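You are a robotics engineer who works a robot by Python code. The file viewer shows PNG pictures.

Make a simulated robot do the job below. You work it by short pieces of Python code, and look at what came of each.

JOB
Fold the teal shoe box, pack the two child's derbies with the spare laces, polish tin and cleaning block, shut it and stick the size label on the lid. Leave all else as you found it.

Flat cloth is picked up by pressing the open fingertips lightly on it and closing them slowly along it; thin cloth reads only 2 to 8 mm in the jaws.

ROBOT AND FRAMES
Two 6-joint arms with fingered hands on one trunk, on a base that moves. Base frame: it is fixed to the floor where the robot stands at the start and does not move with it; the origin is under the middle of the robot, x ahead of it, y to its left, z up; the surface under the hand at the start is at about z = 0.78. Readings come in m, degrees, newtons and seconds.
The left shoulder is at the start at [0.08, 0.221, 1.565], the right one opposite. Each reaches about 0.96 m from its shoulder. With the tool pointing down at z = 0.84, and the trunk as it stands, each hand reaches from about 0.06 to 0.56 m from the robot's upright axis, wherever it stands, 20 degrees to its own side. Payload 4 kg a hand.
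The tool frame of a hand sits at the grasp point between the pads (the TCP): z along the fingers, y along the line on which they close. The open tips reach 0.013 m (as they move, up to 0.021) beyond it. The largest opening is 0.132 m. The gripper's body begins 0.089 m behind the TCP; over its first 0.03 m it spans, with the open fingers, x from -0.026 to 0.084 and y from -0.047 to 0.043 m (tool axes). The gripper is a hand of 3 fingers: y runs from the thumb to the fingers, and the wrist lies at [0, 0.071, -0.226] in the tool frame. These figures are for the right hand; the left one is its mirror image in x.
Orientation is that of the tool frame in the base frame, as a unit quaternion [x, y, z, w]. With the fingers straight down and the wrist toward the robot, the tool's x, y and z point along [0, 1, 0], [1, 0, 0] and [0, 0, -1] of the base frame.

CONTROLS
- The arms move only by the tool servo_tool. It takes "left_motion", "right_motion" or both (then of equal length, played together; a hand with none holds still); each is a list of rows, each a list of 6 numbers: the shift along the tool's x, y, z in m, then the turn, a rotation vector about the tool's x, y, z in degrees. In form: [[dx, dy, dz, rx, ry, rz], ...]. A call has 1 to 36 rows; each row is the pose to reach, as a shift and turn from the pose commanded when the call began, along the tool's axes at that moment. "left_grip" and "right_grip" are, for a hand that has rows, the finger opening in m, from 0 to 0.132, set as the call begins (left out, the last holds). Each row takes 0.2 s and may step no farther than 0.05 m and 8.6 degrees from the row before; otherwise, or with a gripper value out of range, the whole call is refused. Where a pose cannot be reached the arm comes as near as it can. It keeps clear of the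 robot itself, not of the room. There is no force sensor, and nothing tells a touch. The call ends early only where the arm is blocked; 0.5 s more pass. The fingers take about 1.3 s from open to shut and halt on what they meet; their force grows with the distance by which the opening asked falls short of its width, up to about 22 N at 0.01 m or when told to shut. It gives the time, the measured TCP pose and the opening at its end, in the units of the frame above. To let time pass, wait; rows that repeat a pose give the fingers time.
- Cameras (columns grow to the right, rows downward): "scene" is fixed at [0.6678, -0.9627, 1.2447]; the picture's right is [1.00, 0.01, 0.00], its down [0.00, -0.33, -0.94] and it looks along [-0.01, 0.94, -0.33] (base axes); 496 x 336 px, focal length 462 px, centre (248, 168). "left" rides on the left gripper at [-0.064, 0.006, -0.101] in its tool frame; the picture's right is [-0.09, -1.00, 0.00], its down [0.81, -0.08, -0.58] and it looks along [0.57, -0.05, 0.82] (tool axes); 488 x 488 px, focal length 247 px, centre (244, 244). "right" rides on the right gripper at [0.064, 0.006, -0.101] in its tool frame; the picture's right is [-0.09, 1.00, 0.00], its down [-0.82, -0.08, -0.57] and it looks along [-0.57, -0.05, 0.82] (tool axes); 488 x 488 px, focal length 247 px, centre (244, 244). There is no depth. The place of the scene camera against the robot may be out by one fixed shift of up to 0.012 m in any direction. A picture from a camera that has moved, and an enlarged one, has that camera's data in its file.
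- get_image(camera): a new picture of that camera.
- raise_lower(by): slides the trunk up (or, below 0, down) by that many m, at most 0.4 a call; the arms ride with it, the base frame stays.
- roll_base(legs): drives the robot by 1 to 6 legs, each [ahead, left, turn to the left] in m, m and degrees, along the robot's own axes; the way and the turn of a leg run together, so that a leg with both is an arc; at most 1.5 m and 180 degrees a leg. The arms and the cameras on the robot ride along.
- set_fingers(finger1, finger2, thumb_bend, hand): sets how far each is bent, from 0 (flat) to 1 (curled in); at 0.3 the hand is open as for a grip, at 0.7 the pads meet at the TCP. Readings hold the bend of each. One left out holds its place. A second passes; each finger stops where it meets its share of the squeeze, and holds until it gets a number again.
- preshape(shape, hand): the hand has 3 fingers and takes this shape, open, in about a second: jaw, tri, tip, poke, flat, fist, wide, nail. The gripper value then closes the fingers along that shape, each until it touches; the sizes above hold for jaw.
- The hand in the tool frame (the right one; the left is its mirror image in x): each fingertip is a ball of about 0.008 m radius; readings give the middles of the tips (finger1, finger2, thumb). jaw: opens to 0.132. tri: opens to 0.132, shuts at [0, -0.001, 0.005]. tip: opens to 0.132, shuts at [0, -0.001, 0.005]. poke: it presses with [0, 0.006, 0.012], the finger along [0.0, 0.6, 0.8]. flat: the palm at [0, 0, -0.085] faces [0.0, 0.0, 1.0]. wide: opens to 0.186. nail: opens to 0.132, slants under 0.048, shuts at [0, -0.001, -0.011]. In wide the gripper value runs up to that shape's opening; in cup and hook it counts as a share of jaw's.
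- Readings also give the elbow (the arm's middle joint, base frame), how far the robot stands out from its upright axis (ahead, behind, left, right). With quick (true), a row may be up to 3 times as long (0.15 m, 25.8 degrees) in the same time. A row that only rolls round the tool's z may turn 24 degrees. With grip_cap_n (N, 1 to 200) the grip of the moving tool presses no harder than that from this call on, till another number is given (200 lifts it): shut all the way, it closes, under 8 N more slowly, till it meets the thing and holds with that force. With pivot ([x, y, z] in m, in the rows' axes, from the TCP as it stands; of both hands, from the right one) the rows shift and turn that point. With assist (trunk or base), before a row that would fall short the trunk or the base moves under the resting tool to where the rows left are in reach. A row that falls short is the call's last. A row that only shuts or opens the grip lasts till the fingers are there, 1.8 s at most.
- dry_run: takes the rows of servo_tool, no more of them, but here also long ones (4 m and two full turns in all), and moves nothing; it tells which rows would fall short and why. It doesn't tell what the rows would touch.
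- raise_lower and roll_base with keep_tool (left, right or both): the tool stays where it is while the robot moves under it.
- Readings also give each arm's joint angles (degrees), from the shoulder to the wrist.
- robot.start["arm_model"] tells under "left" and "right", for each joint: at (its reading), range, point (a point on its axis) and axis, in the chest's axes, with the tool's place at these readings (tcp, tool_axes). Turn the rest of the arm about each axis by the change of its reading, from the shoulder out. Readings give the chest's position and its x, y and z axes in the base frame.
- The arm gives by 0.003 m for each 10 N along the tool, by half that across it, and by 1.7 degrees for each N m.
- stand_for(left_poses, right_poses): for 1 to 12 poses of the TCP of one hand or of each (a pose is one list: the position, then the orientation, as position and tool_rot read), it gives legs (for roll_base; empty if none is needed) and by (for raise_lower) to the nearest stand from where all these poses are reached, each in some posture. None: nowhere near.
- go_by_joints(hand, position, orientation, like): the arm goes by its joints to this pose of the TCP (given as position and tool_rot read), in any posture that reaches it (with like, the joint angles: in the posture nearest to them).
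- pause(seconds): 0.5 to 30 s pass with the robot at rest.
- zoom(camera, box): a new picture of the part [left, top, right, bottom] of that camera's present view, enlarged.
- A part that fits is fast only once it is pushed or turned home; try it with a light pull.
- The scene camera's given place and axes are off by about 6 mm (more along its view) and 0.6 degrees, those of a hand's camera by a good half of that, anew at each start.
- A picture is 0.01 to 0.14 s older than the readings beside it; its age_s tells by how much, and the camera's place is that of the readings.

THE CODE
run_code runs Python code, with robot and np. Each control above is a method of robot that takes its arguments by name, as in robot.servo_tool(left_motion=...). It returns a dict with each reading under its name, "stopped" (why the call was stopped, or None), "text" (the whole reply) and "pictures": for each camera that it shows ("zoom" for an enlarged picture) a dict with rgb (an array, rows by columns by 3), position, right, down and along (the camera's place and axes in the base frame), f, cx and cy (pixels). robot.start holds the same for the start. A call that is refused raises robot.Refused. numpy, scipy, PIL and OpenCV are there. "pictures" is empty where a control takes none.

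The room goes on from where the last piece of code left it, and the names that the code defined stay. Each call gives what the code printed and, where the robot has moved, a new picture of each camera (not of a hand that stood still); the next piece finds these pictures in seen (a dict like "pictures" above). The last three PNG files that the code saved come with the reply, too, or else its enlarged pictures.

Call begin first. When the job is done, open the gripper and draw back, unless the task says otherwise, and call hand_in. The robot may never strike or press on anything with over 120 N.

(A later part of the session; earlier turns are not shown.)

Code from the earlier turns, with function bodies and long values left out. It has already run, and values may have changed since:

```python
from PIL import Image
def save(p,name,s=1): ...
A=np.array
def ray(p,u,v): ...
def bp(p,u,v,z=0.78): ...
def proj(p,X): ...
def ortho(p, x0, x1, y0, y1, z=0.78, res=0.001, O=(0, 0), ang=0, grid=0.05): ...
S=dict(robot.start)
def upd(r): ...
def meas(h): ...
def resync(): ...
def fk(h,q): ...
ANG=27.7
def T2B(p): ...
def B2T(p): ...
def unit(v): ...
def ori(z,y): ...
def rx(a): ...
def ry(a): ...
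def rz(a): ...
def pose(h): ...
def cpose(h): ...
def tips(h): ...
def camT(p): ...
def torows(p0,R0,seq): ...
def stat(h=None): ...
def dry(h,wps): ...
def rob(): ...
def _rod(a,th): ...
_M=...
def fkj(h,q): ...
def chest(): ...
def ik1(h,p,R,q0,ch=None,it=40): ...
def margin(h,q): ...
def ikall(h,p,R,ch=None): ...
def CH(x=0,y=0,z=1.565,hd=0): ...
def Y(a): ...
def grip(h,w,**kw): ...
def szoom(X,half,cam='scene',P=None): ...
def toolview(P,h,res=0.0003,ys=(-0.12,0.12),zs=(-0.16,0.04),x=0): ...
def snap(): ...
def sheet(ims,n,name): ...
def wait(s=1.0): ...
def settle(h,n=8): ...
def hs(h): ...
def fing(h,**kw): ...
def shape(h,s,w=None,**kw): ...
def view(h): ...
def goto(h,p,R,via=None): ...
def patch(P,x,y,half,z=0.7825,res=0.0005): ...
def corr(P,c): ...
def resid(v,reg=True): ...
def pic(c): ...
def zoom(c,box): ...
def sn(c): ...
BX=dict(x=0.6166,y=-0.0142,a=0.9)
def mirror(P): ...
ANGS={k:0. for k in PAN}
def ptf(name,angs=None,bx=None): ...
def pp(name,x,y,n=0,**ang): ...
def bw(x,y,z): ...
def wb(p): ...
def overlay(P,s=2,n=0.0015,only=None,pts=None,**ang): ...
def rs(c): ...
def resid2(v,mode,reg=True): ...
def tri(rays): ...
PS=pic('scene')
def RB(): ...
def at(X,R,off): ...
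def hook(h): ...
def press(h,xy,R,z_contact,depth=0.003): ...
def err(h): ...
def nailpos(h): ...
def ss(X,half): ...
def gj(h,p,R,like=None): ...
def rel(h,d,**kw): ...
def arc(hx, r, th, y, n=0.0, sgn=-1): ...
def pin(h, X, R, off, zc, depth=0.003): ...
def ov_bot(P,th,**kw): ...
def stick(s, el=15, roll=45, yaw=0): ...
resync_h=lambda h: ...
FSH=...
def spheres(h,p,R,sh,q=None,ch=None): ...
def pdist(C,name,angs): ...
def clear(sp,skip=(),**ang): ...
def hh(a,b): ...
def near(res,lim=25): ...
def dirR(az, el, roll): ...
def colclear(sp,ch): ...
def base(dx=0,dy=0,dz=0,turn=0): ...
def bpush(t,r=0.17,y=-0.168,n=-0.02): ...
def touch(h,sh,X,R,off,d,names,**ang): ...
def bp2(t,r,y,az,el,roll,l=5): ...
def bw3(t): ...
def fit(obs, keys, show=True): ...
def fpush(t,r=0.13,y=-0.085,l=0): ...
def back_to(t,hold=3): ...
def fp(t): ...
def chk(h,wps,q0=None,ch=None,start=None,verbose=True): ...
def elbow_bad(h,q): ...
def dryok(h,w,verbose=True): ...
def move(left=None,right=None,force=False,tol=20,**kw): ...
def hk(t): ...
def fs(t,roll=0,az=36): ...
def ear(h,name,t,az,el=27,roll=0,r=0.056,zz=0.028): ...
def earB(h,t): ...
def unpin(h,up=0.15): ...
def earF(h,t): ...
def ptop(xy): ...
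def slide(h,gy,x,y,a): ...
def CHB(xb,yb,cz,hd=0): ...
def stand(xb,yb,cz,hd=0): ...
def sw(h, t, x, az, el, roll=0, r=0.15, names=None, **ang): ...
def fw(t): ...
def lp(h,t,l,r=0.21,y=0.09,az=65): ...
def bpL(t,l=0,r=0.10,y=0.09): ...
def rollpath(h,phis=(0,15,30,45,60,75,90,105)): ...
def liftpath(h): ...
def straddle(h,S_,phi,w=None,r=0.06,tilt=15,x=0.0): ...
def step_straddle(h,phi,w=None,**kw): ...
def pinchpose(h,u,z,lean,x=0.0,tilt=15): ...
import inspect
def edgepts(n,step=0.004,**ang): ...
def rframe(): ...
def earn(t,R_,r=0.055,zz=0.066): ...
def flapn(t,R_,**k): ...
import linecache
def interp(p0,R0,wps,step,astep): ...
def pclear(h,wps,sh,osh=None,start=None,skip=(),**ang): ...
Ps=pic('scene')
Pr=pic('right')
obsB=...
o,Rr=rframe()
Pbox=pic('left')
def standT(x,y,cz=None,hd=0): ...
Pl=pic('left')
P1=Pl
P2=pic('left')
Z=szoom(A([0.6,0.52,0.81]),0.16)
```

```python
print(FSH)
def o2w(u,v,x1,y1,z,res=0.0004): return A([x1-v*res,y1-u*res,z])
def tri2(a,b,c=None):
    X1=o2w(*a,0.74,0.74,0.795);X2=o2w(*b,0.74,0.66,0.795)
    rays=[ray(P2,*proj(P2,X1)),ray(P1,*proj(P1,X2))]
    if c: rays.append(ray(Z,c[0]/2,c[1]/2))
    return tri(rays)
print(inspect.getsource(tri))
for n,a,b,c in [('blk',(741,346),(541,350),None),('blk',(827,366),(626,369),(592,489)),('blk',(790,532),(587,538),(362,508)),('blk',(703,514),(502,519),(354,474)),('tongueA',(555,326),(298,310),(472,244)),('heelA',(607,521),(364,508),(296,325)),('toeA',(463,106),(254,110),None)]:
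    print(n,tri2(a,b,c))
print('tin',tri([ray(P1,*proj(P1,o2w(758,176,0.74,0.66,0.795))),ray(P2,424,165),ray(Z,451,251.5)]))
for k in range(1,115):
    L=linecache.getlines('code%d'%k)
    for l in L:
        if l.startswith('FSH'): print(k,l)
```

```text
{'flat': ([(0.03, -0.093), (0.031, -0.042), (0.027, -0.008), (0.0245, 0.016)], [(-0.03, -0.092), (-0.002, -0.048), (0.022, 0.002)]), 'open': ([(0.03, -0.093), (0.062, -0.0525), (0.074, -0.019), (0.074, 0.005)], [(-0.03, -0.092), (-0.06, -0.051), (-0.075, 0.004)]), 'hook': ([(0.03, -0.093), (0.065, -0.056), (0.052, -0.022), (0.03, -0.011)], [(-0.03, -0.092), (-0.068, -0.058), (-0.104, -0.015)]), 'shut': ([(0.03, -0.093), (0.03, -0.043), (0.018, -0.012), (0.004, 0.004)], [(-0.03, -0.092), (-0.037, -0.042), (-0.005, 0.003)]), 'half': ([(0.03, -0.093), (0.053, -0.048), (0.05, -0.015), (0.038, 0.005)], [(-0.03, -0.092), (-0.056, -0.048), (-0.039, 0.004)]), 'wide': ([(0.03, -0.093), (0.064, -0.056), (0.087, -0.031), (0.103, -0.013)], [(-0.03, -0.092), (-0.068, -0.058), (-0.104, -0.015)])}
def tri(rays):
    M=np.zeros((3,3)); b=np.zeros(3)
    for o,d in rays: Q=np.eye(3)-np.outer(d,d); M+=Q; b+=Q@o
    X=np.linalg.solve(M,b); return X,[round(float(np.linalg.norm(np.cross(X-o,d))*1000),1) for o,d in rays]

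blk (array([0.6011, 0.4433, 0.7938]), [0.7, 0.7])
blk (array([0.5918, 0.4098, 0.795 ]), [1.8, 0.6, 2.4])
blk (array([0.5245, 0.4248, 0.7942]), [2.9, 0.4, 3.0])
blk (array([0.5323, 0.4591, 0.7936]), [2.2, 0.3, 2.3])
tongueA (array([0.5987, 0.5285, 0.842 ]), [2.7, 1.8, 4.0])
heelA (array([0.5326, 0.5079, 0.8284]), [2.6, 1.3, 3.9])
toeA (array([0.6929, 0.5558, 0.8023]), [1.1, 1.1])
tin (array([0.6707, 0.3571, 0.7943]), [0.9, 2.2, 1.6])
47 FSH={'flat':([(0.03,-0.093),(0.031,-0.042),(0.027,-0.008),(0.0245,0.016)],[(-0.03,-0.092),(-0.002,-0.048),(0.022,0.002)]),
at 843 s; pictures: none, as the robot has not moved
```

```python
def iks(h,p,R,ch):
    return [(np.round(q).astype(int).tolist(),int(margin(h,q)),'E' if elbow_bad(h,q) else '') for q in ikall(h,p,R,ch)]
print(_M['left']['lo'],_M['left']['hi'])
for nm,p,R,chs in [('blk',[0.562,0.434,0.795],Y(77),[(0.1,0.19,1.44,0),(0.15,0.19,1.5,0),(0.12,0.25,1.5,-15)]),
  ('shoeA',[0.607,0.53,0.81],Y(105.6),[(0.15,0.25,1.44,0)]),
  ('shoeB-',[0.55,0.655,0.81],Y(-79),[(0.15,0.3,1.44,0),(0.15,0.3,1.52,0),(0.15,0.25,1.52,20)]),
  ('shoeA-',[0.607,0.53,0.81],Y(-74.4),[(0.15,0.3,1.44,0),(0.15,0.3,1.52,0),(0.15,0.2,1.52,20)]),
  ('place+',bw(0.018,0,0.03),Y(180),[(0.12,-0.35,1.44,20),(0.12,-0.45,1.44,15),(0.12,-0.4,1.44,30)]),
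  ('place-',bw(-0.016,0,0.03),Y(180),[(0.12,-0.2,1.44,0),(0.12,-0.1,1.44,-20)]),
  ('place0',bw(-0.016,0,0.03),Y(0),[(0.18,-0.38,1.52,0),(0.2,-0.38,1.56,0),(0.2,-0.1,1.52,-30)])]:
    for c in chs: print(nm,c,iks('left',A(p),R,CH(*c)))
```

```text
[-107.  -66.    0.    2. -164. -115. -172.] [107. 124.   0. 147. 164. 115. 172.]
blk (0.1, 0.19, 1.44, 0) [([13, 5, 0, 83, -143, 105, -112], 10, ''), ([13, 5, 0, 83, 37, -105, 68], 10, '')]
blk (0.15, 0.19, 1.5, 0) [([15, 0, 0, 79, -145, 98, -119], 16, ''), ([15, 0, 0, 79, 35, -98, 61], 16, '')]
blk (0.12, 0.25, 1.5, -15) [([26, -5, 0, 84, -144, 96, -115], 18, ''), ([26, -5, 0, 84, 36, -96, 65], 18, '')]
shoeA (0.15, 0.25, 1.44, 0) [([20, 0, 0, 91, 40, -94, 88], 21, ''), ([20, 0, 0, 91, -140, 94, -92], 21, '')]
shoeB- (0.15, 0.3, 1.44, 0) [([11, -6, 0, 97, -40, -91, -91], 23, ''), ([11, -6, 0, 97, 140, 91, 89], 23, '')]
shoeB- (0.15, 0.3, 1.52, 0) [([11, -3, 0, 81, -41, -81, -82], 34, ''), ([11, -3, 0, 81, 139, 81, 98], 24, '')]
shoeB- (0.15, 0.25, 1.52, 20) [([-6, 11, 0, 64, -41, -77, -83], 38, ''), ([-6, 11, 0, 64, 139, 77, 97], 25, '')]
shoeA- (0.15, 0.3, 1.44, 0) [([-8, 3, 0, 87, -38, -106, -72], 9, ''), ([-8, 3, 0, 87, 142, 106, 108], 9, '')]
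shoeA- (0.15, 0.3, 1.52, 0) [([-8, 6, 0, 70, -36, -94, -63], 20, ''), ([-8, 6, 0, 70, 144, 94, 117], 20, '')]
shoeA- (0.15, 0.2, 1.52, 20) [([-17, 21, 0, 50, -39, -83, -69], 32, ''), ([-17, 21, 0, 50, 141, 83, 111], 23, '')]
place+ (0.12, -0.35, 1.44, 20) [([-27, 3, 0, 88, -5, -51, -171], 0, '')]
place+ (0.12, -0.45, 1.44, 15) [([-7, 0, 0, 91, 7, -52, 170], 2, '')]
place+ (0.12, -0.4, 1.44, 30) []
place- (0.12, -0.2, 1.44, 0) [([-33, -7, 0, 98, -24, -59, -140], 31, ''), ([-33, -7, 0, 98, 156, 59, 40], 8, '')]
place- (0.12, -0.1, 1.44, -20) [([-29, -9, 0, 100, -32, -66, -125], 46, ''), ([-29, -9, 0, 100, 148, 66, 56], 15, '')]
place0 (0.18, -0.38, 1.52, 0) []
place0 (0.2, -0.38, 1.56, 0) [([-1, -1, 0, 71, 1, -111, 1], 4, '')]
place0 (0.2, -0.1, 1.52, -30) [([-12, -6, 0, 84, 27, -108, 43], 6, ''), ([-12, -6, 0, 84, -153, 108, -137], 6, '')]
at 843 s; pictures: none, as the robot has not moved
```

```python
grip('left',0.12)
move(left=[(A([0.55,0.4,1.0]),ry(-45)*Y(90)),(A([0.70,0.2,1.0]),ry(-70)*Y(90))],quiet=True); wait(0.5)
P3=pic('left'); save(P3,'a.png',2)
Z3=szoom(A([1.08,0.18,0.785]),0.12,'left',P3); save(Z3,'b.png',2)
stat('left')
```

```text
left p [0.7024 0.2013 0.9978] err mm [ 2.4  1.3 -2.2] deg 0.4 z [ 0.94  0.01 -0.35] y [-0.01  1.    0.  ] w 0.1205 q [-23.6, -3.8, 0.0, 102.4, 36.3, -29.8, 65.9]
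at 848 s; pictures: scene, left, a.png, b.png
```

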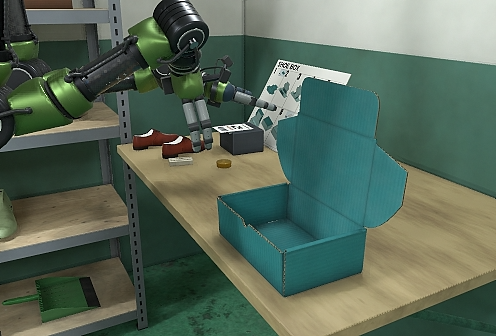

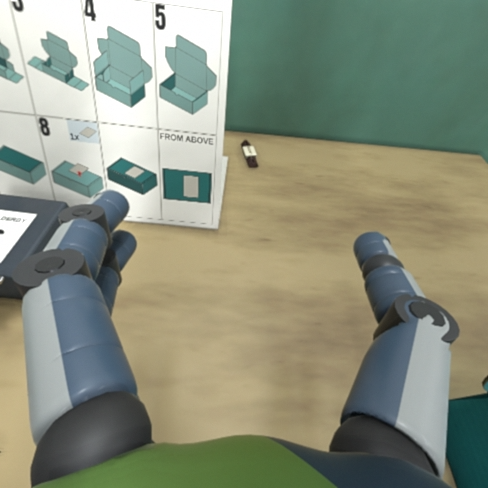

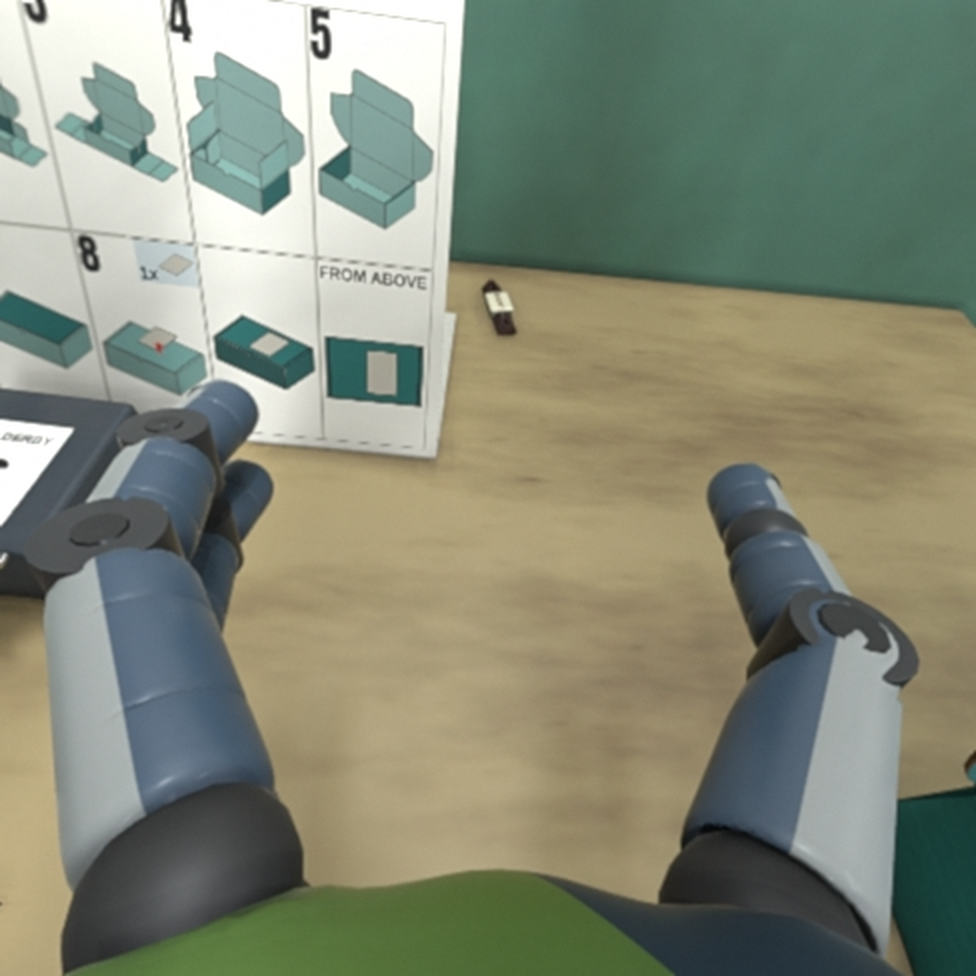

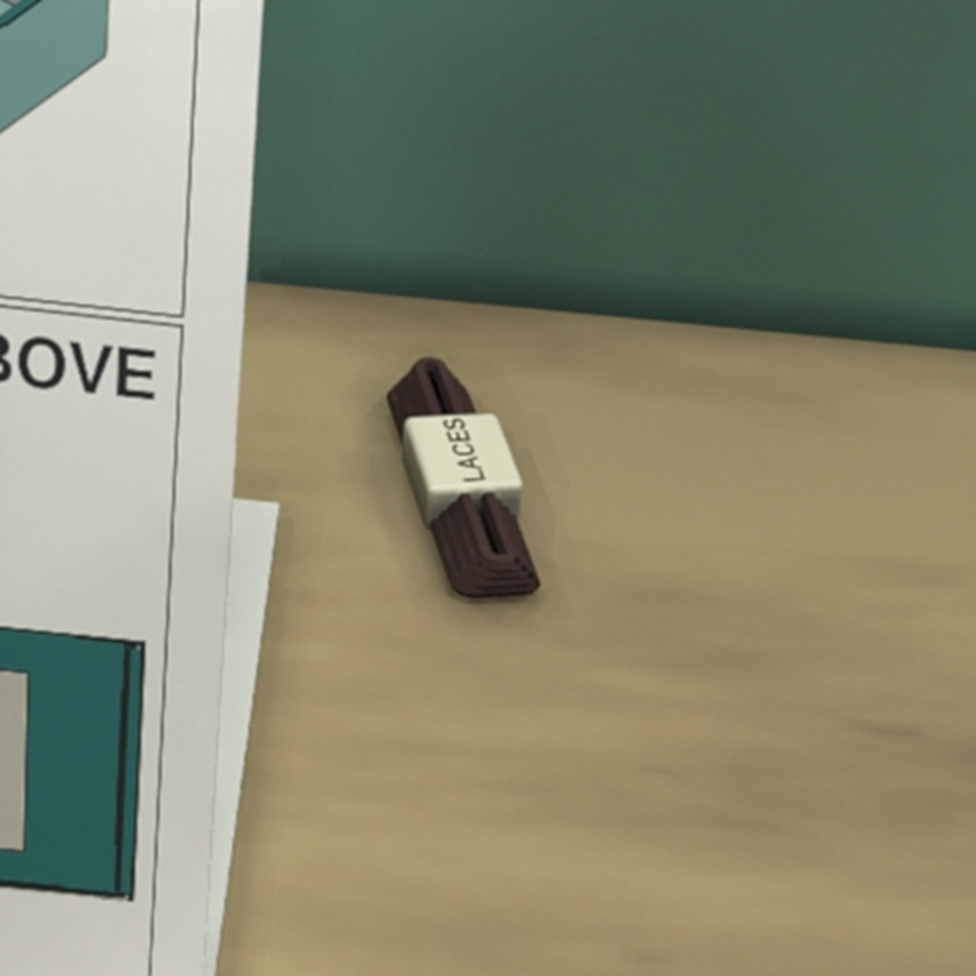

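```python
for n,uv,z in [('band',(462,451),0.795),('b1',(406,415),0.795),('b2',(495,413),0.795),('b3',(521,484),0.795),('b4',(428,489),0.795),('near l',(458,594),0.781),('near r',(538,590),0.781),('far l',(388,398),0.783),('far top',(430,358),0.792),('foot far',(279,503),0.783),('table far',(600,315),0.78)]:
    print(n,bp(Z3,uv[0]/2,uv[1]/2,z))
print('foot near',bp(P3,436/2,457/2,0.781))
print('band tri',tri([ray(Z3,231,225.5),ray(PS,369,157.5)]))
Zl=zoom('left',[155,155,225,215]); save(Zl,'a.png',2)
Zb=szoom(A([0.95,0.28,1.0]),0.14); save(Zb,'b.png',2)
```

```text
band [1.08   0.1885 0.795 ]
b1 [1.0923 0.2027 0.795 ]
b2 [1.097  0.1807 0.795 ]
b3 [1.0693 0.1739 0.795 ]
b4 [1.0636 0.1962 0.795 ]
near l [1.0439 0.187  0.781 ]
near r [1.0484 0.1677 0.781 ]
far l [1.1169 0.2074 0.783 ]
far top [1.1223 0.1975 0.792 ]
foot far [1.0689 0.2318 0.783 ]
table far [1.1704 0.1511 0.78  ]
foot near [0.8806 0.2336 0.781 ]
band tri (array([1.0822, 0.1883, 0.7942]), [0.6, 0.6])
at 848 s; pictures: a.png, b.png
```

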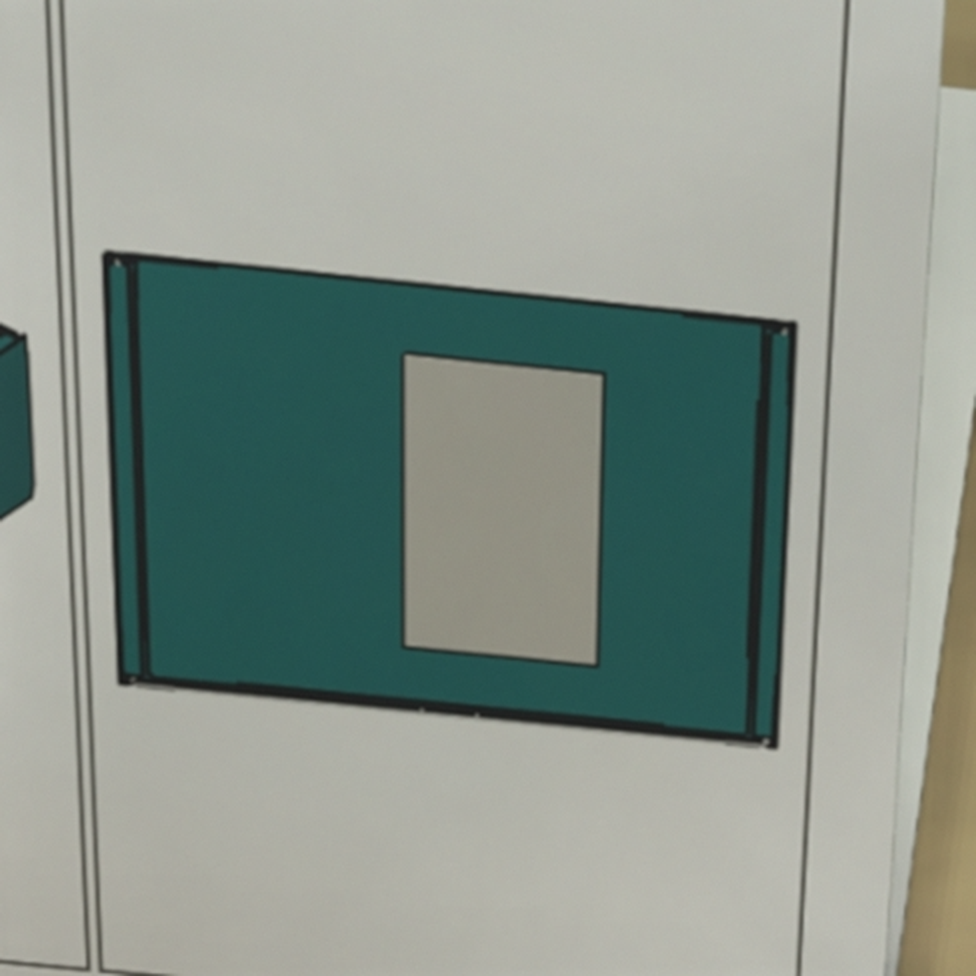

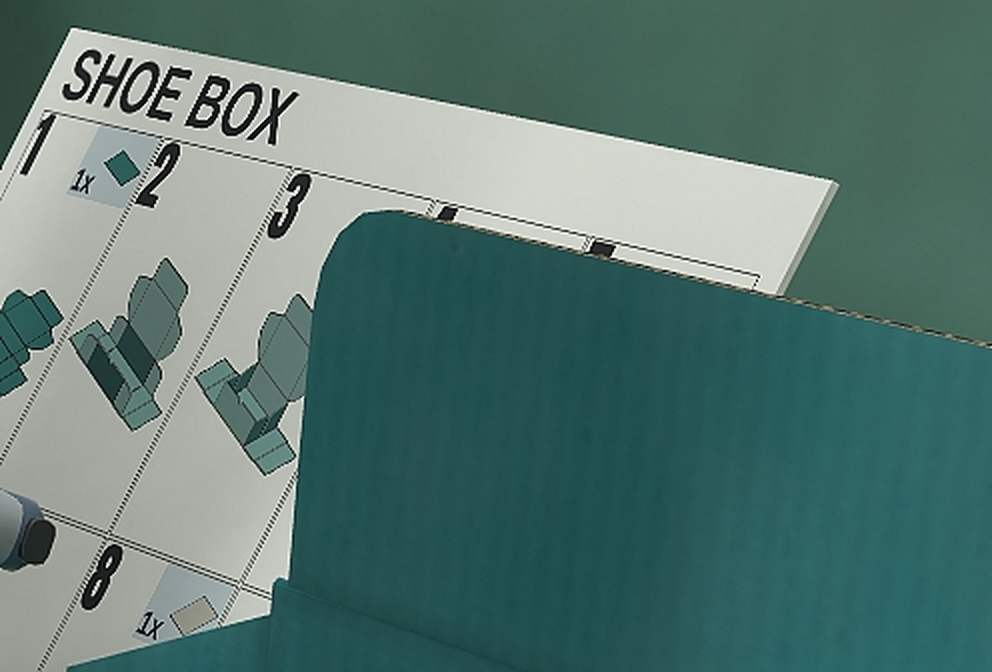

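```python
LACE=A([1.082,0.1885,0.788])
print('strut',bp(PS,339,152,0.783),'top corner',tri([ray(Zb,418,91),ray(P3,232,0)]))
im=Image.fromarray(PS['rgb'][40:180,240:400]).resize((960,840),Image.BICUBIC); im.save('a.png')
for tilt in(25,35,45):
  R_=rz(14)*ry(-tilt)*Y(-90)
  for c in[(0.22,0.3,1.35,0),(0.26,0.3,1.35,0),(0.3,0.3,1.35,0),(0.26,0.3,1.28,0),(0.24,0.3,1.35,15)]:
    print(tilt,c,iks('right',LACE,R_,CH(*c))[:1])
```

```text
strut [1.0583 0.3046 0.783 ] top corner (array([1.0247, 0.2331, 1.0366]), [9.6, 9.6])
25 (0.22, 0.3, 1.35, 0) []
25 (0.26, 0.3, 1.35, 0) []
25 (0.3, 0.3, 1.35, 0) []
25 (0.26, 0.3, 1.28, 0) []
25 (0.24, 0.3, 1.35, 15) []
35 (0.22, 0.3, 1.35, 0) []
35 (0.26, 0.3, 1.35, 0) []
35 (0.3, 0.3, 1.35, 0) [([-1, 41, 0, 35, -127, 65, -135], 33, '')]
35 (0.26, 0.3, 1.28, 0) [([-1, 48, 0, 34, -129, 69, -130], 32, '')]
35 (0.24, 0.3, 1.35, 15) [([17, 43, 0, 31, -126, 66, -138], 29, '')]
45 (0.22, 0.3, 1.35, 0) []
45 (0.26, 0.3, 1.35, 0) []
45 (0.3, 0.3, 1.35, 0) [([0, 34, 0, 42, -120, 61, -144], 27, '')]
45 (0.26, 0.3, 1.28, 0) [([0, 40, 0, 44, -124, 65, -137], 34, '')]
45 (0.24, 0.3, 1.35, 15) [([17, 36, 0, 39, -120, 62, -147], 24, '')]
at 848 s; pictures: a.png
```

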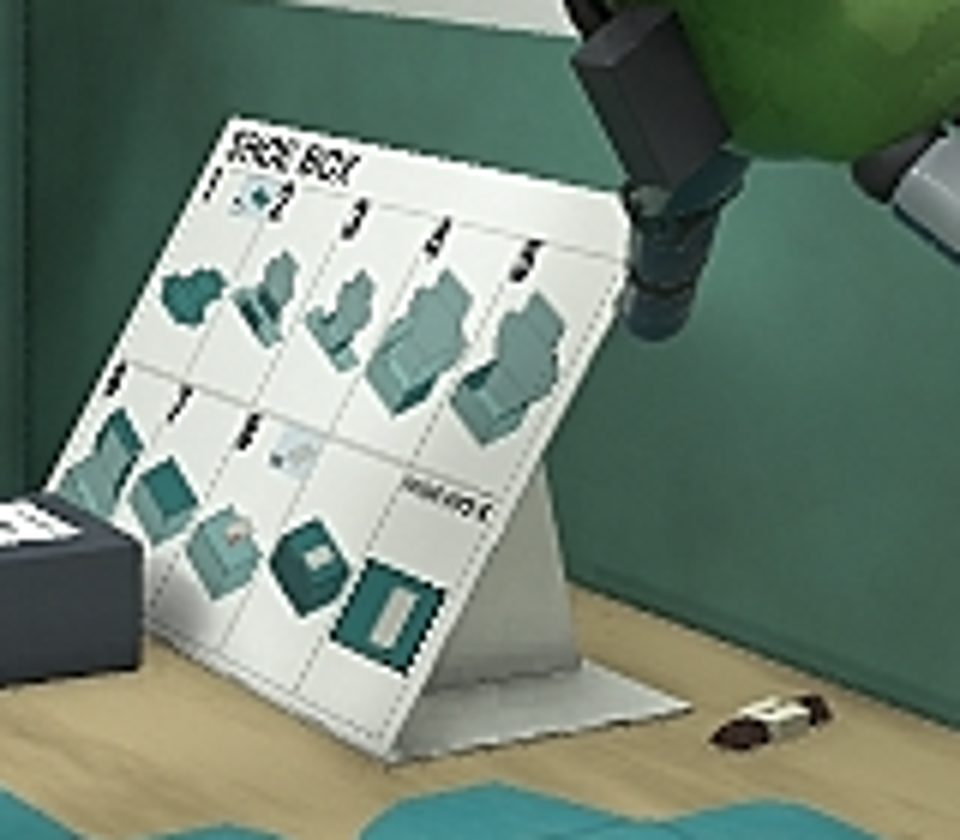

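```python
RL=rz(15)*ry(-20)*Y(-90)
for c in[(0.22,0.18,1.38,45),(0.24,0.18,1.38,45),(0.24,0.18,1.36,50),(0.26,0.18,1.38,45)]:
    print(c,iks('right',LACE,RL,CH(*c)))
c=CH(0.24,0.17,1.37,48)
q0=[q for q in ikall('right',A([0.8,0.2,0.98]),rz(15)*ry(-35)*Y(-90),c) if q[5]<0][0]
path=[(A([0.95,0.14,0.95]),rz(15)*ry(-30)*Y(-90)),(LACE+A([-0.02,-0.03,0.08]),RL),(LACE+A([0,0,0.03]),RL),(LACE,RL)]
ok,q=chk('right',path,q0,c,(A([0.8,0.2,0.98]),rz(15)*ry(-35)*Y(-90)))
print(np.round(q0), (fkj('right',q)[2]@c[1].T+c[0]).round(3), (fkj('right',q0)[2]@c[1].T+c[0]).round(3))
Rp=rz(-90)*ry(-20)*Y(-90)
for c in[(0.12,0.2,1.44,0),(0.15,0.25,1.44,0),(0.15,0.15,1.44,-15),(0.15,0.2,1.44,20)]: print(c,iks('right',bw(0.015,0.01,0.012),Rp,CH(*c)))
```

```text
(0.22, 0.18, 1.38, 45) [([43, 40, 0, 36, -135, 74, -123], 29, ''), ([43, 40, 0, 36, 45, -74, 57], 33, '')]
(0.24, 0.18, 1.38, 45) [([43, 34, 0, 46, -135, 77, -119], 28, ''), ([43, 34, 0, 46, 45, -77, 61], 38, '')]
(0.24, 0.18, 1.36, 50) [([50, 31, 0, 55, -136, 82, -117], 27, ''), ([50, 31, 0, 55, 44, -82, 63], 32, '')]
(0.26, 0.18, 1.38, 45) [([43, 30, 0, 54, -136, 79, -117], 28, ''), ([43, 30, 0, 54, 44, -79, 63], 35, '')]
right ok margin 10 [ 46.  32.   0.  51.  44. -79.  63.]
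[ 43. -16.   0. 141.  45. -96.  84.] [[0.456 0.078 1.474]
 [0.456 0.078 1.37 ]
 [0.69  0.087 1.074]
 [0.795 0.091 1.025]
 [1.026 0.1   1.   ]
 [1.032 0.148 0.95 ]] [[0.456 0.078 1.474]
 [0.456 0.078 1.37 ]
 [0.393 0.074 0.999]
 [0.504 0.083 1.031]
 [0.693 0.098 1.165]
 [0.711 0.15  1.121]]
(0.12, 0.2, 1.44, 0) [([10, -9, 0, 95, -12, -44, 168], 3, '')]
(0.15, 0.25, 1.44, 0) [([20, -11, 0, 97, -2, -42, 153], 18, '')]
(0.15, 0.15, 1.44, -15) [([-16, -5, 0, 91, 158, 47, 3], 6, '')]
(0.15, 0.2, 1.44, 20) [([44, -22, 0, 106, 2, -40, 147], 24, 'E')]
at 848 s; pictures: none, as the robot has not moved
```

```python
o,Rr=rframe()
move(left=(o+Rr.apply([0.44,0.13,1.02]),Rr*ry(-45)*Y(90)),lg=0.05,quiet=True)
move(right=(o+Rr.apply([0.43,-0.2,1.02]),Rr*ry(-35)*Y(-90)),quiet=True)
standT(0.12,0.17,1.44,48)
stat(); print(S['stands out'])
```

```text
None
robot T [0.121  0.1721] 47.0 chest z 1.438
left p [0.3268 0.5747 1.0212] err mm [0. 0. 0.] deg 0.0 z [ 0.48  0.52 -0.7 ] y [-0.73  0.68  0.  ] w 0.0495 q [-6.8, -27.2, 0.0, 138.9, 38.1, -68.0, 79.6]
right p [0.5623 0.3485 1.0209] err mm [0. 0. 0.] deg 0.0 z [ 0.39  0.42 -0.82] y [ 0.73 -0.68 -0.  ] w 0.0456 q [12.5, -20.2, 0.0, 139.1, 46.3, -92.9, 78.2]
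[0.46, 0.29, 0.297, 0.332]
at 855 s; pictures: scene, right, left
```

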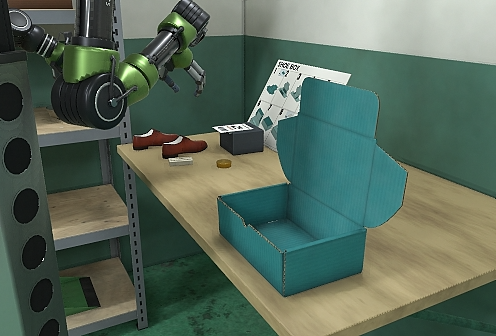

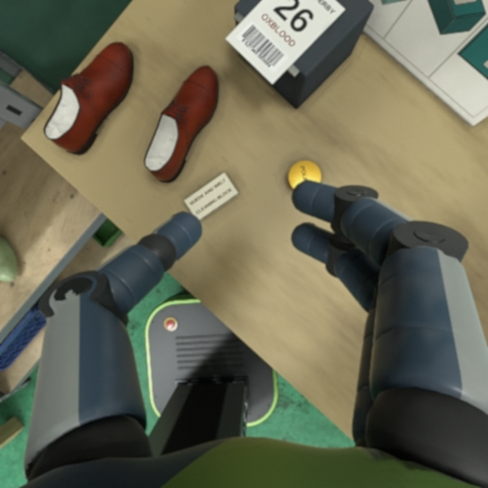

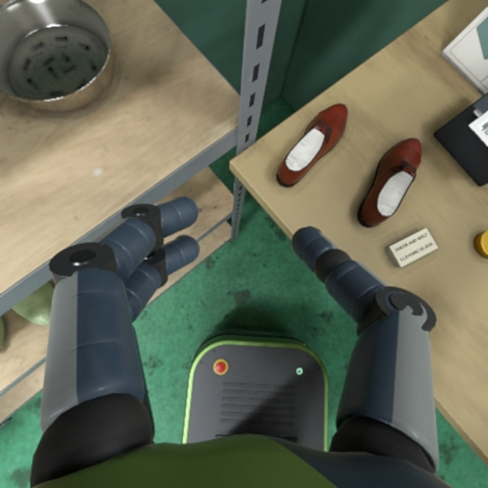

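```python
move(right=(A([0.70,0.17,1.02]),rz(15)*ry(-40)*Y(-90)),quiet=True)
standT(0.24,0.172,1.375,47)
move(right=[(A([0.95,0.13,0.95]),rz(15)*ry(-35)*Y(-90)),(A([1.03,0.14,0.88]),rz(15)*ry(-30)*Y(-90))],quiet=True); wait(0.5)
stat()
Pr=pic('right'); overlay(Pr,only=[],pts=[A([1.082,0.1885,0.7945])]).save('a.png')
```

```text
right FAIL wp 0 at [0.6139 0.2816 1.0206] q [ 28. -22.   0. 140.  48. -93.  74.] jump 5 elbow
Traceback (most recent call last):
  File "code160", line 1, in <module>
    move(right=(A([0.70,0.17,1.02]),rz(15)*ry(-40)*Y(-90)),quiet=True)
    ~~~~^^^^^^^^^^^^^^^^^^^^^^^^^^^^^^^^^^^^^^^^^^^^^^^^^^^^^^^^^^^^^^
  File "code71", line 17, in move
    chk(h,w); raise RuntimeError('path not reachable')
              ^^^^^^^^^^^^^^^^^^^^^^^^^^^^^^^^^^^^^^^^
RuntimeError: path not reachable
at 855 s; pictures: none, as the robot has not moved
```

```python
move(right=[(A([0.70,0.35,1.0]),rz(35)*ry(-38)*Y(-90)),(A([0.81,0.17,1.0]),rz(15)*ry(-40)*Y(-90))],quiet=True)
standT(0.24,0.172,1.375,47)
stat()
Pr=pic('right'); overlay(Pr,only=[],pts=[A([1.082,0.1885,0.7945])]).save('a.png')
```

```text
None
None
robot T [0.2408 0.1689] 47.0 chest z 1.3756
left p [0.4437 0.5737 0.957 ] err mm [0. 0. 0.] deg 0.0 z [ 0.48  0.52 -0.7 ] y [-0.74  0.68 -0.  ] w 0.0495 q [-6.8, -27.1, 0.0, 138.9, 38.0, -68.1, 79.6]
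right p [0.9264 0.1668 0.9358] err mm [0. 0. 0.] deg 0.0 z [ 0.62  0.17 -0.76] y [ 0.26 -0.97  0.  ] w 0.0456 q [49.7, -2.7, 0.0, 117.7, 49.8, -89.9, 68.7]
at 861 s; pictures: scene, right, left, a.png
```

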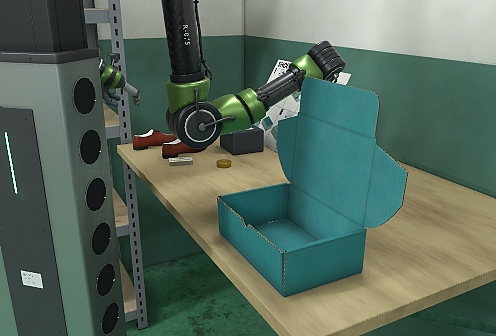

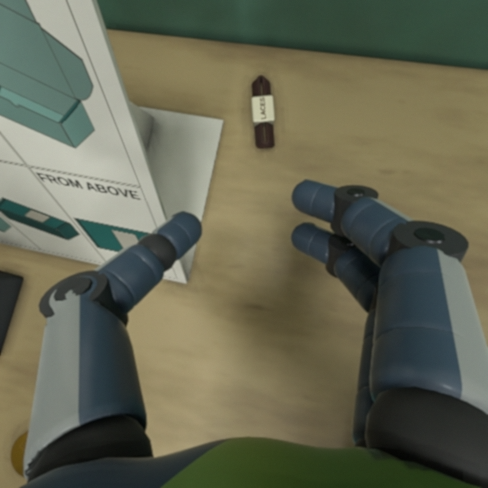

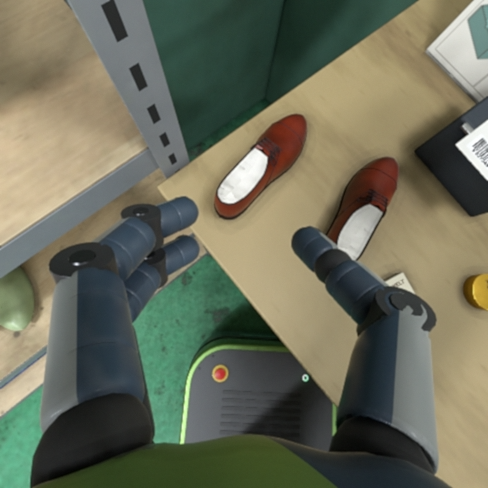

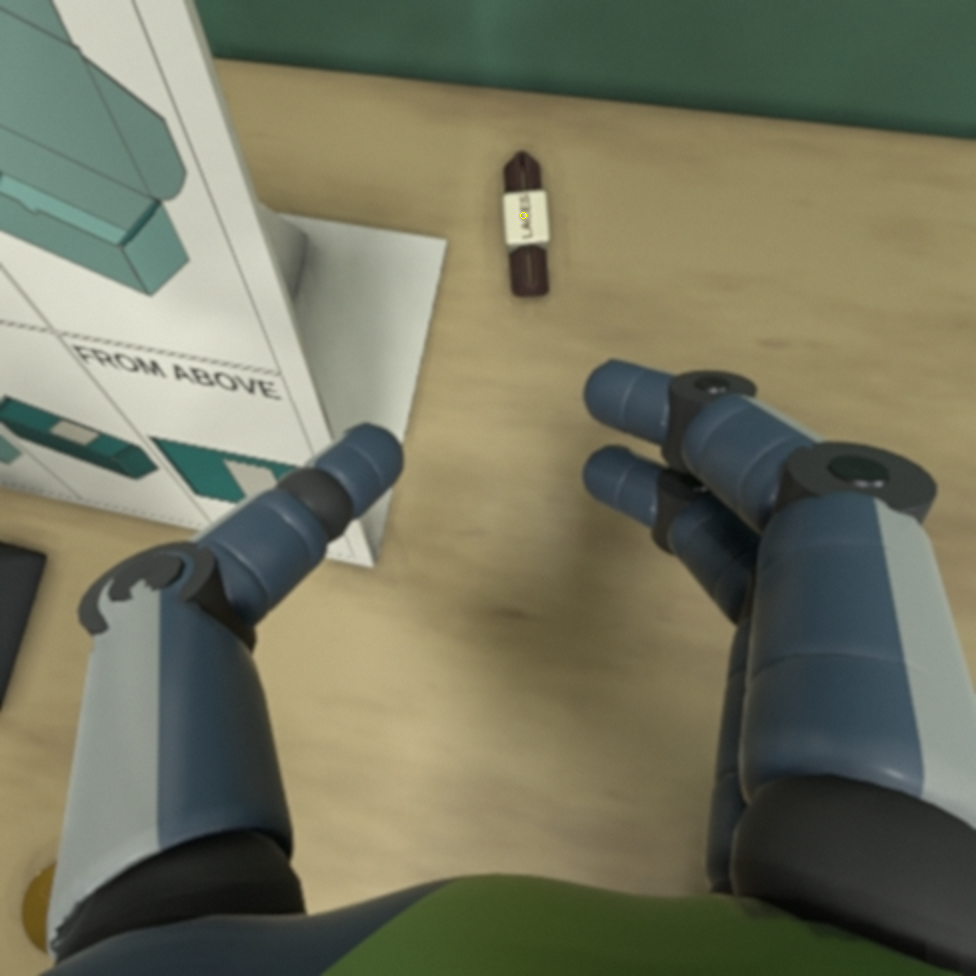

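```python
RL=rz(15)*ry(-9)*Y(-90); LG=A([1.081,0.1875,0.797])
path=[(A([1.0,0.15,0.88]),rz(15)*ry(-25)*Y(-90)),(A([1.07,0.16,0.835]),rz(15)*ry(-12)*Y(-90)),(LG+A([0,0,0.025]),RL)]
print(chk('right',path+[(LG,RL)])[0])
move(right=path,rg=0.038,step=0.025); wait(0.5)
Pr=pic('right'); overlay(Pr,only=[],pts=[A([1.082,0.1885,0.7945])]).save('a.png')
print(bp(Pr,*proj(Pr,A([1.082,0.1885,0.7945])),0.7945),tips('right'))
```

```text
right ok margin 20 [ 44.  42.   0.  37.  41. -82.  68.]
True
right p [1.0818 0.1884 0.8229] err mm [0.8 0.9 0.9] deg 0.1 z [ 0.15  0.04 -0.99] y [ 0.26 -0.97  0.  ] w 0.0374 q [43.9, 40.1, 0.0, 45.3, 41.0, -87.4, 72.2]
[1.082  0.1885 0.7945] [[1.1007 0.1666 0.8195]
 [1.0777 0.1601 0.8155]
 [1.0755 0.2146 0.8191]]
at 865 s; pictures: scene, right, a.png
```

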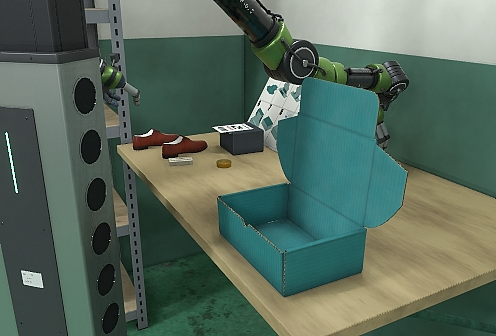

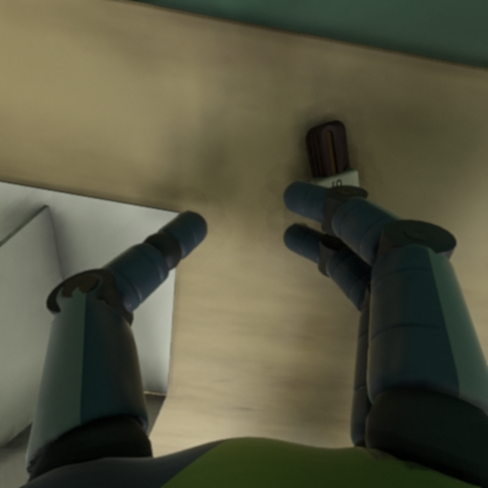

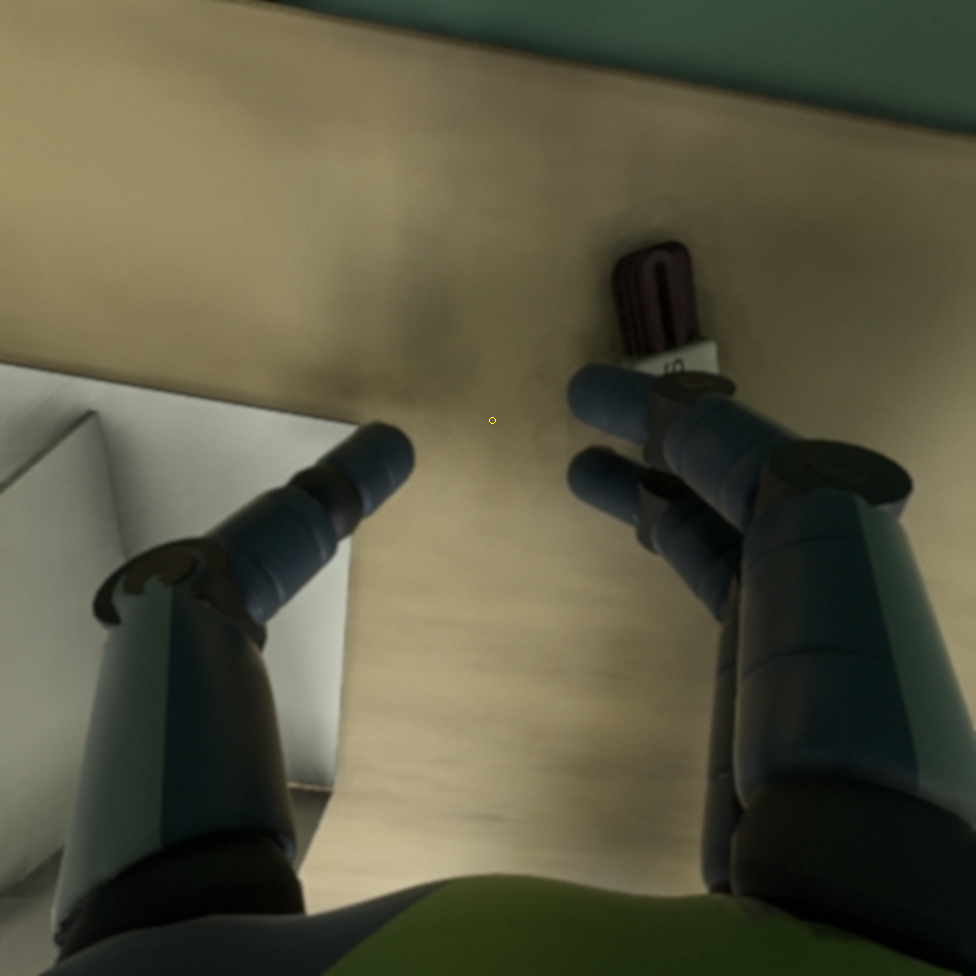

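```python
print('foot',bp(Pr,356/2,424/2,0.783),'band far corners',bp(Pr,714/2,341/2,0.7945),bp(Pr,640/2,358/2,0.7945))
move(right=[(A([1.075,0.17,0.85]),RL),(A([1.06,0.13,0.87]),rz(15)*ry(-25)*Y(-90))],rg=0.07,step=0.02,quiet=True); wait(1)
Pr=pic('right'); ortho(Pr,1.0,1.16,0.06,0.26,z=0.7945,res=0.00025,grid=0.02).save('a.png')
wait(2); Pr2=pic('right'); print(np.abs(Pr2['rgb'].astype(float)-Pr['rgb']).mean())
```

```text
foot [1.0694 0.2309 0.783 ] band far corners [1.1146 0.1332 0.7945] [1.1068 0.1515 0.7945]
13.339931582012005
at 869 s; pictures: scene, right, a.png
```

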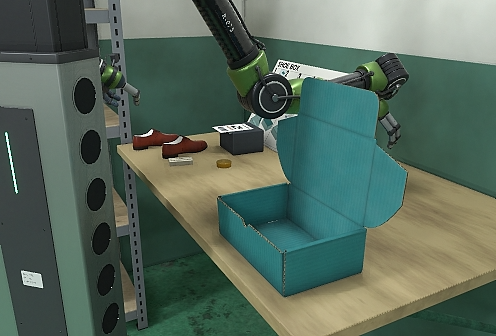

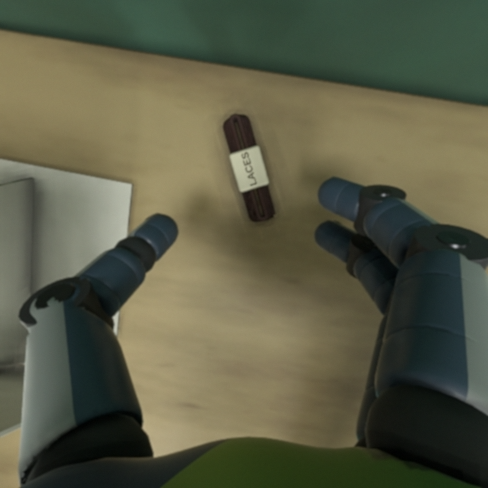

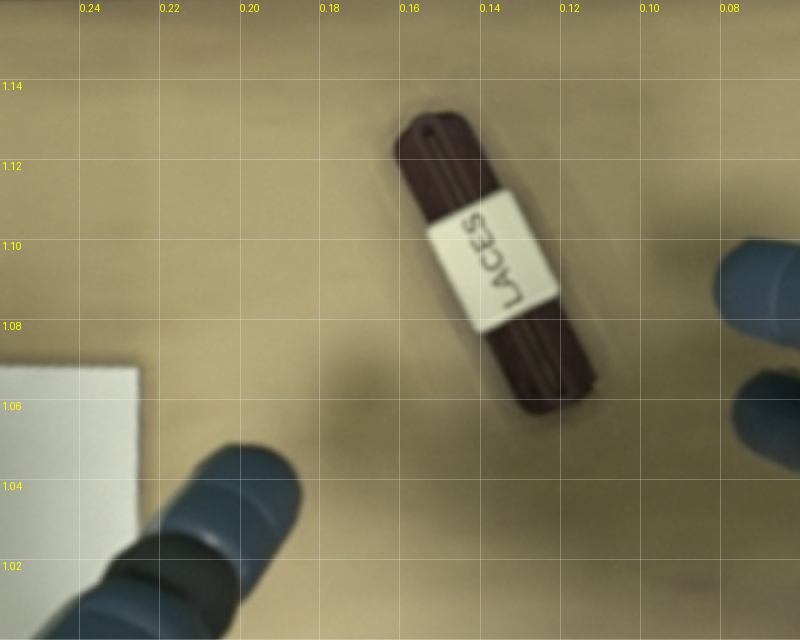

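```python
RL=rz(26)*ry(-12)*Y(-90); LG=A([1.093,0.1365,0.7975])
path=[(LG+A([-0.005,-0.003,0.05]),RL),(LG+A([0,0,0.02]),RL)]
print(chk('right',path+[(LG,RL)])[0])
move(right=path,rg=0.042,step=0.02); wait(0.5)
Pr=pic('right'); overlay(Pr,only=[],pts=[A([1.0945,0.137,0.7945])]).save('a.png'); print(tips('right'))
```

```text
right ok margin 17 [ 49.  50.   0.  22.  40. -85.  49.]
True
right p [1.0919 0.1366 0.8159] err mm [-1.1  0.1 -1.6] deg 0.4 z [ 0.19  0.1  -0.98] y [ 0.44 -0.9  -0.  ] w 0.0415 q [49.3, 44.8, 0.0, 35.1, 40.2, -91.6, 53.8]
[[1.1167 0.1159 0.8141]
 [1.0947 0.1061 0.8077]
 [1.0789 0.1637 0.812 ]]
at 871 s; pictures: scene, right, a.png
```

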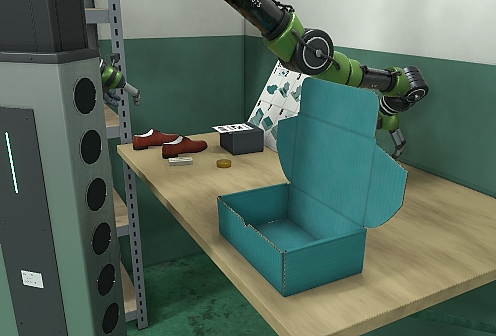

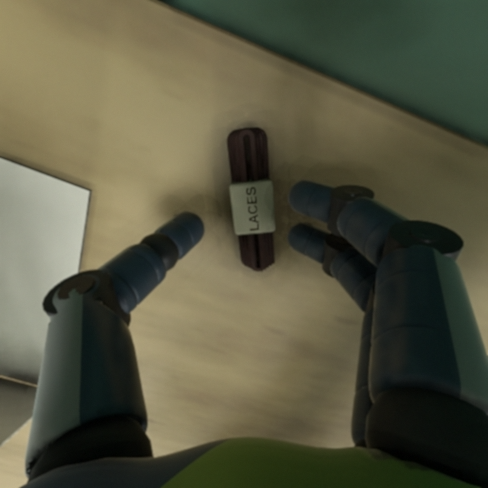

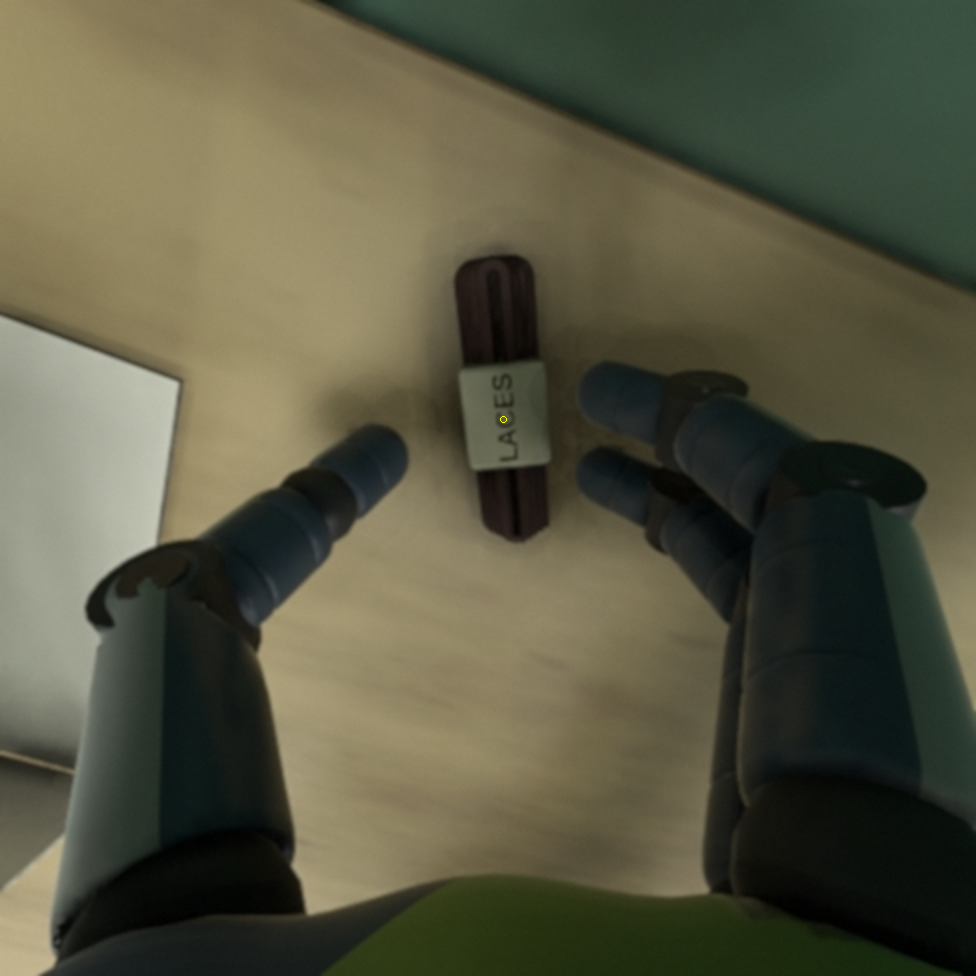

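```python
move(right=(LG+A([0,-0.001,0.0005]),RL),step=0.005,quiet=True); print(tips('right'),err('right'))
grip('right',0.0,grip_cap_n=8); wait(0.5); hs('right')
move(right=[(LG+A([0,0,0.025]),RL)],step=0.008,quiet=True); hs('right')
move(right=[(LG+A([-0.03,-0.015,0.08]),rz(24)*ry(-20)*Y(-90))],step=0.02,quiet=True); hs('right')
```

```text
[[1.118  0.116  0.7962]
 [1.0959 0.1063 0.79  ]
 [1.0807 0.1642 0.794 ]] [ 0.1793  1.3737 -0.3   ]
right [[0.0114, 0.0166, 0.0052], [-0.0123, 0.017, 0.0045], [0.0003, -0.0177, 0.0049]] [0.64, 0.64, 0.64] 0.019
right [[0.0114, 0.0166, 0.0052], [-0.0123, 0.017, 0.0045], [0.0003, -0.0177, 0.0049]] [0.65, 0.64, 0.64] 0.019
right [[0.0114, 0.0166, 0.0052], [-0.0123, 0.017, 0.0045], [0.0003, -0.0177, 0.0049]] [0.65, 0.64, 0.64] 0.0189
at 877 s; pictures: scene, right
```

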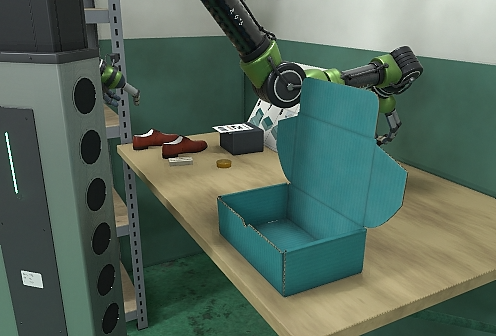

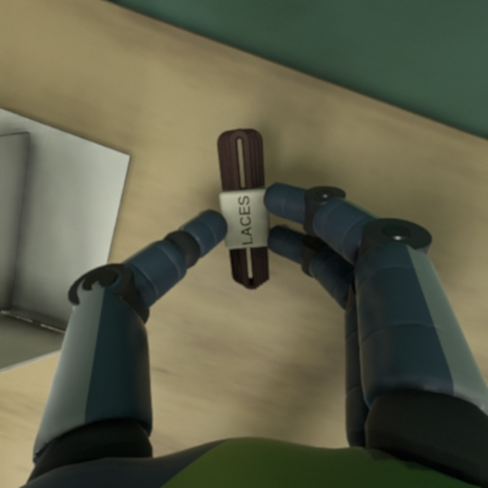

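```python
move(right=[(A([1.0,0.14,0.9]),rz(15)*ry(-28)*Y(-90)),(A([0.9264,0.1668,0.9358]),rz(15)*ry(-35)*Y(-90))],step=0.03,quiet=True)
standT(0.07,0.172,1.44,47)
move(right=[(A([0.65,0.35,1.0]),rz(35)*ry(-33)*Y(-90)),(A([0.53,0.36,1.0]),rz(47)*ry(-25)*Y(-90))],quiet=True)
standT(0.11,0.26,1.44,0)
stat(); hs('right')
```

```text
None
None
robot T [0.0696 0.1781] 46.89999999999999 chest z 1.4381
None
robot T [0.1095 0.2577] 0.40000000000000213 chest z 1.4376
left p [0.543  0.3917 1.0208] err mm [0. 0. 0.] deg 0.0 z [ 0.71  0.01 -0.71] y [-0.01  1.   -0.  ] w 0.0495 q [-6.7, -27.0, 0.0, 139.3, 38.0, -68.5, 79.9]
right p [0.5627 0.0544 1.0001] err mm [0. 0. 0.] deg 0.0 z [ 0.42  0.   -0.91] y [ 0.01 -1.    0.  ] w 0.0182 q [12.4, -10.8, 0.0, 131.5, 45.3, -101.6, 85.8]
right [[0.0123, 0.0154, 0.0041], [-0.012, 0.0169, 0.0055], [-0.0002, -0.0167, 0.0033]] [0.66, 0.64, 0.65] 0.0182
at 889 s; pictures: scene, right, left
```

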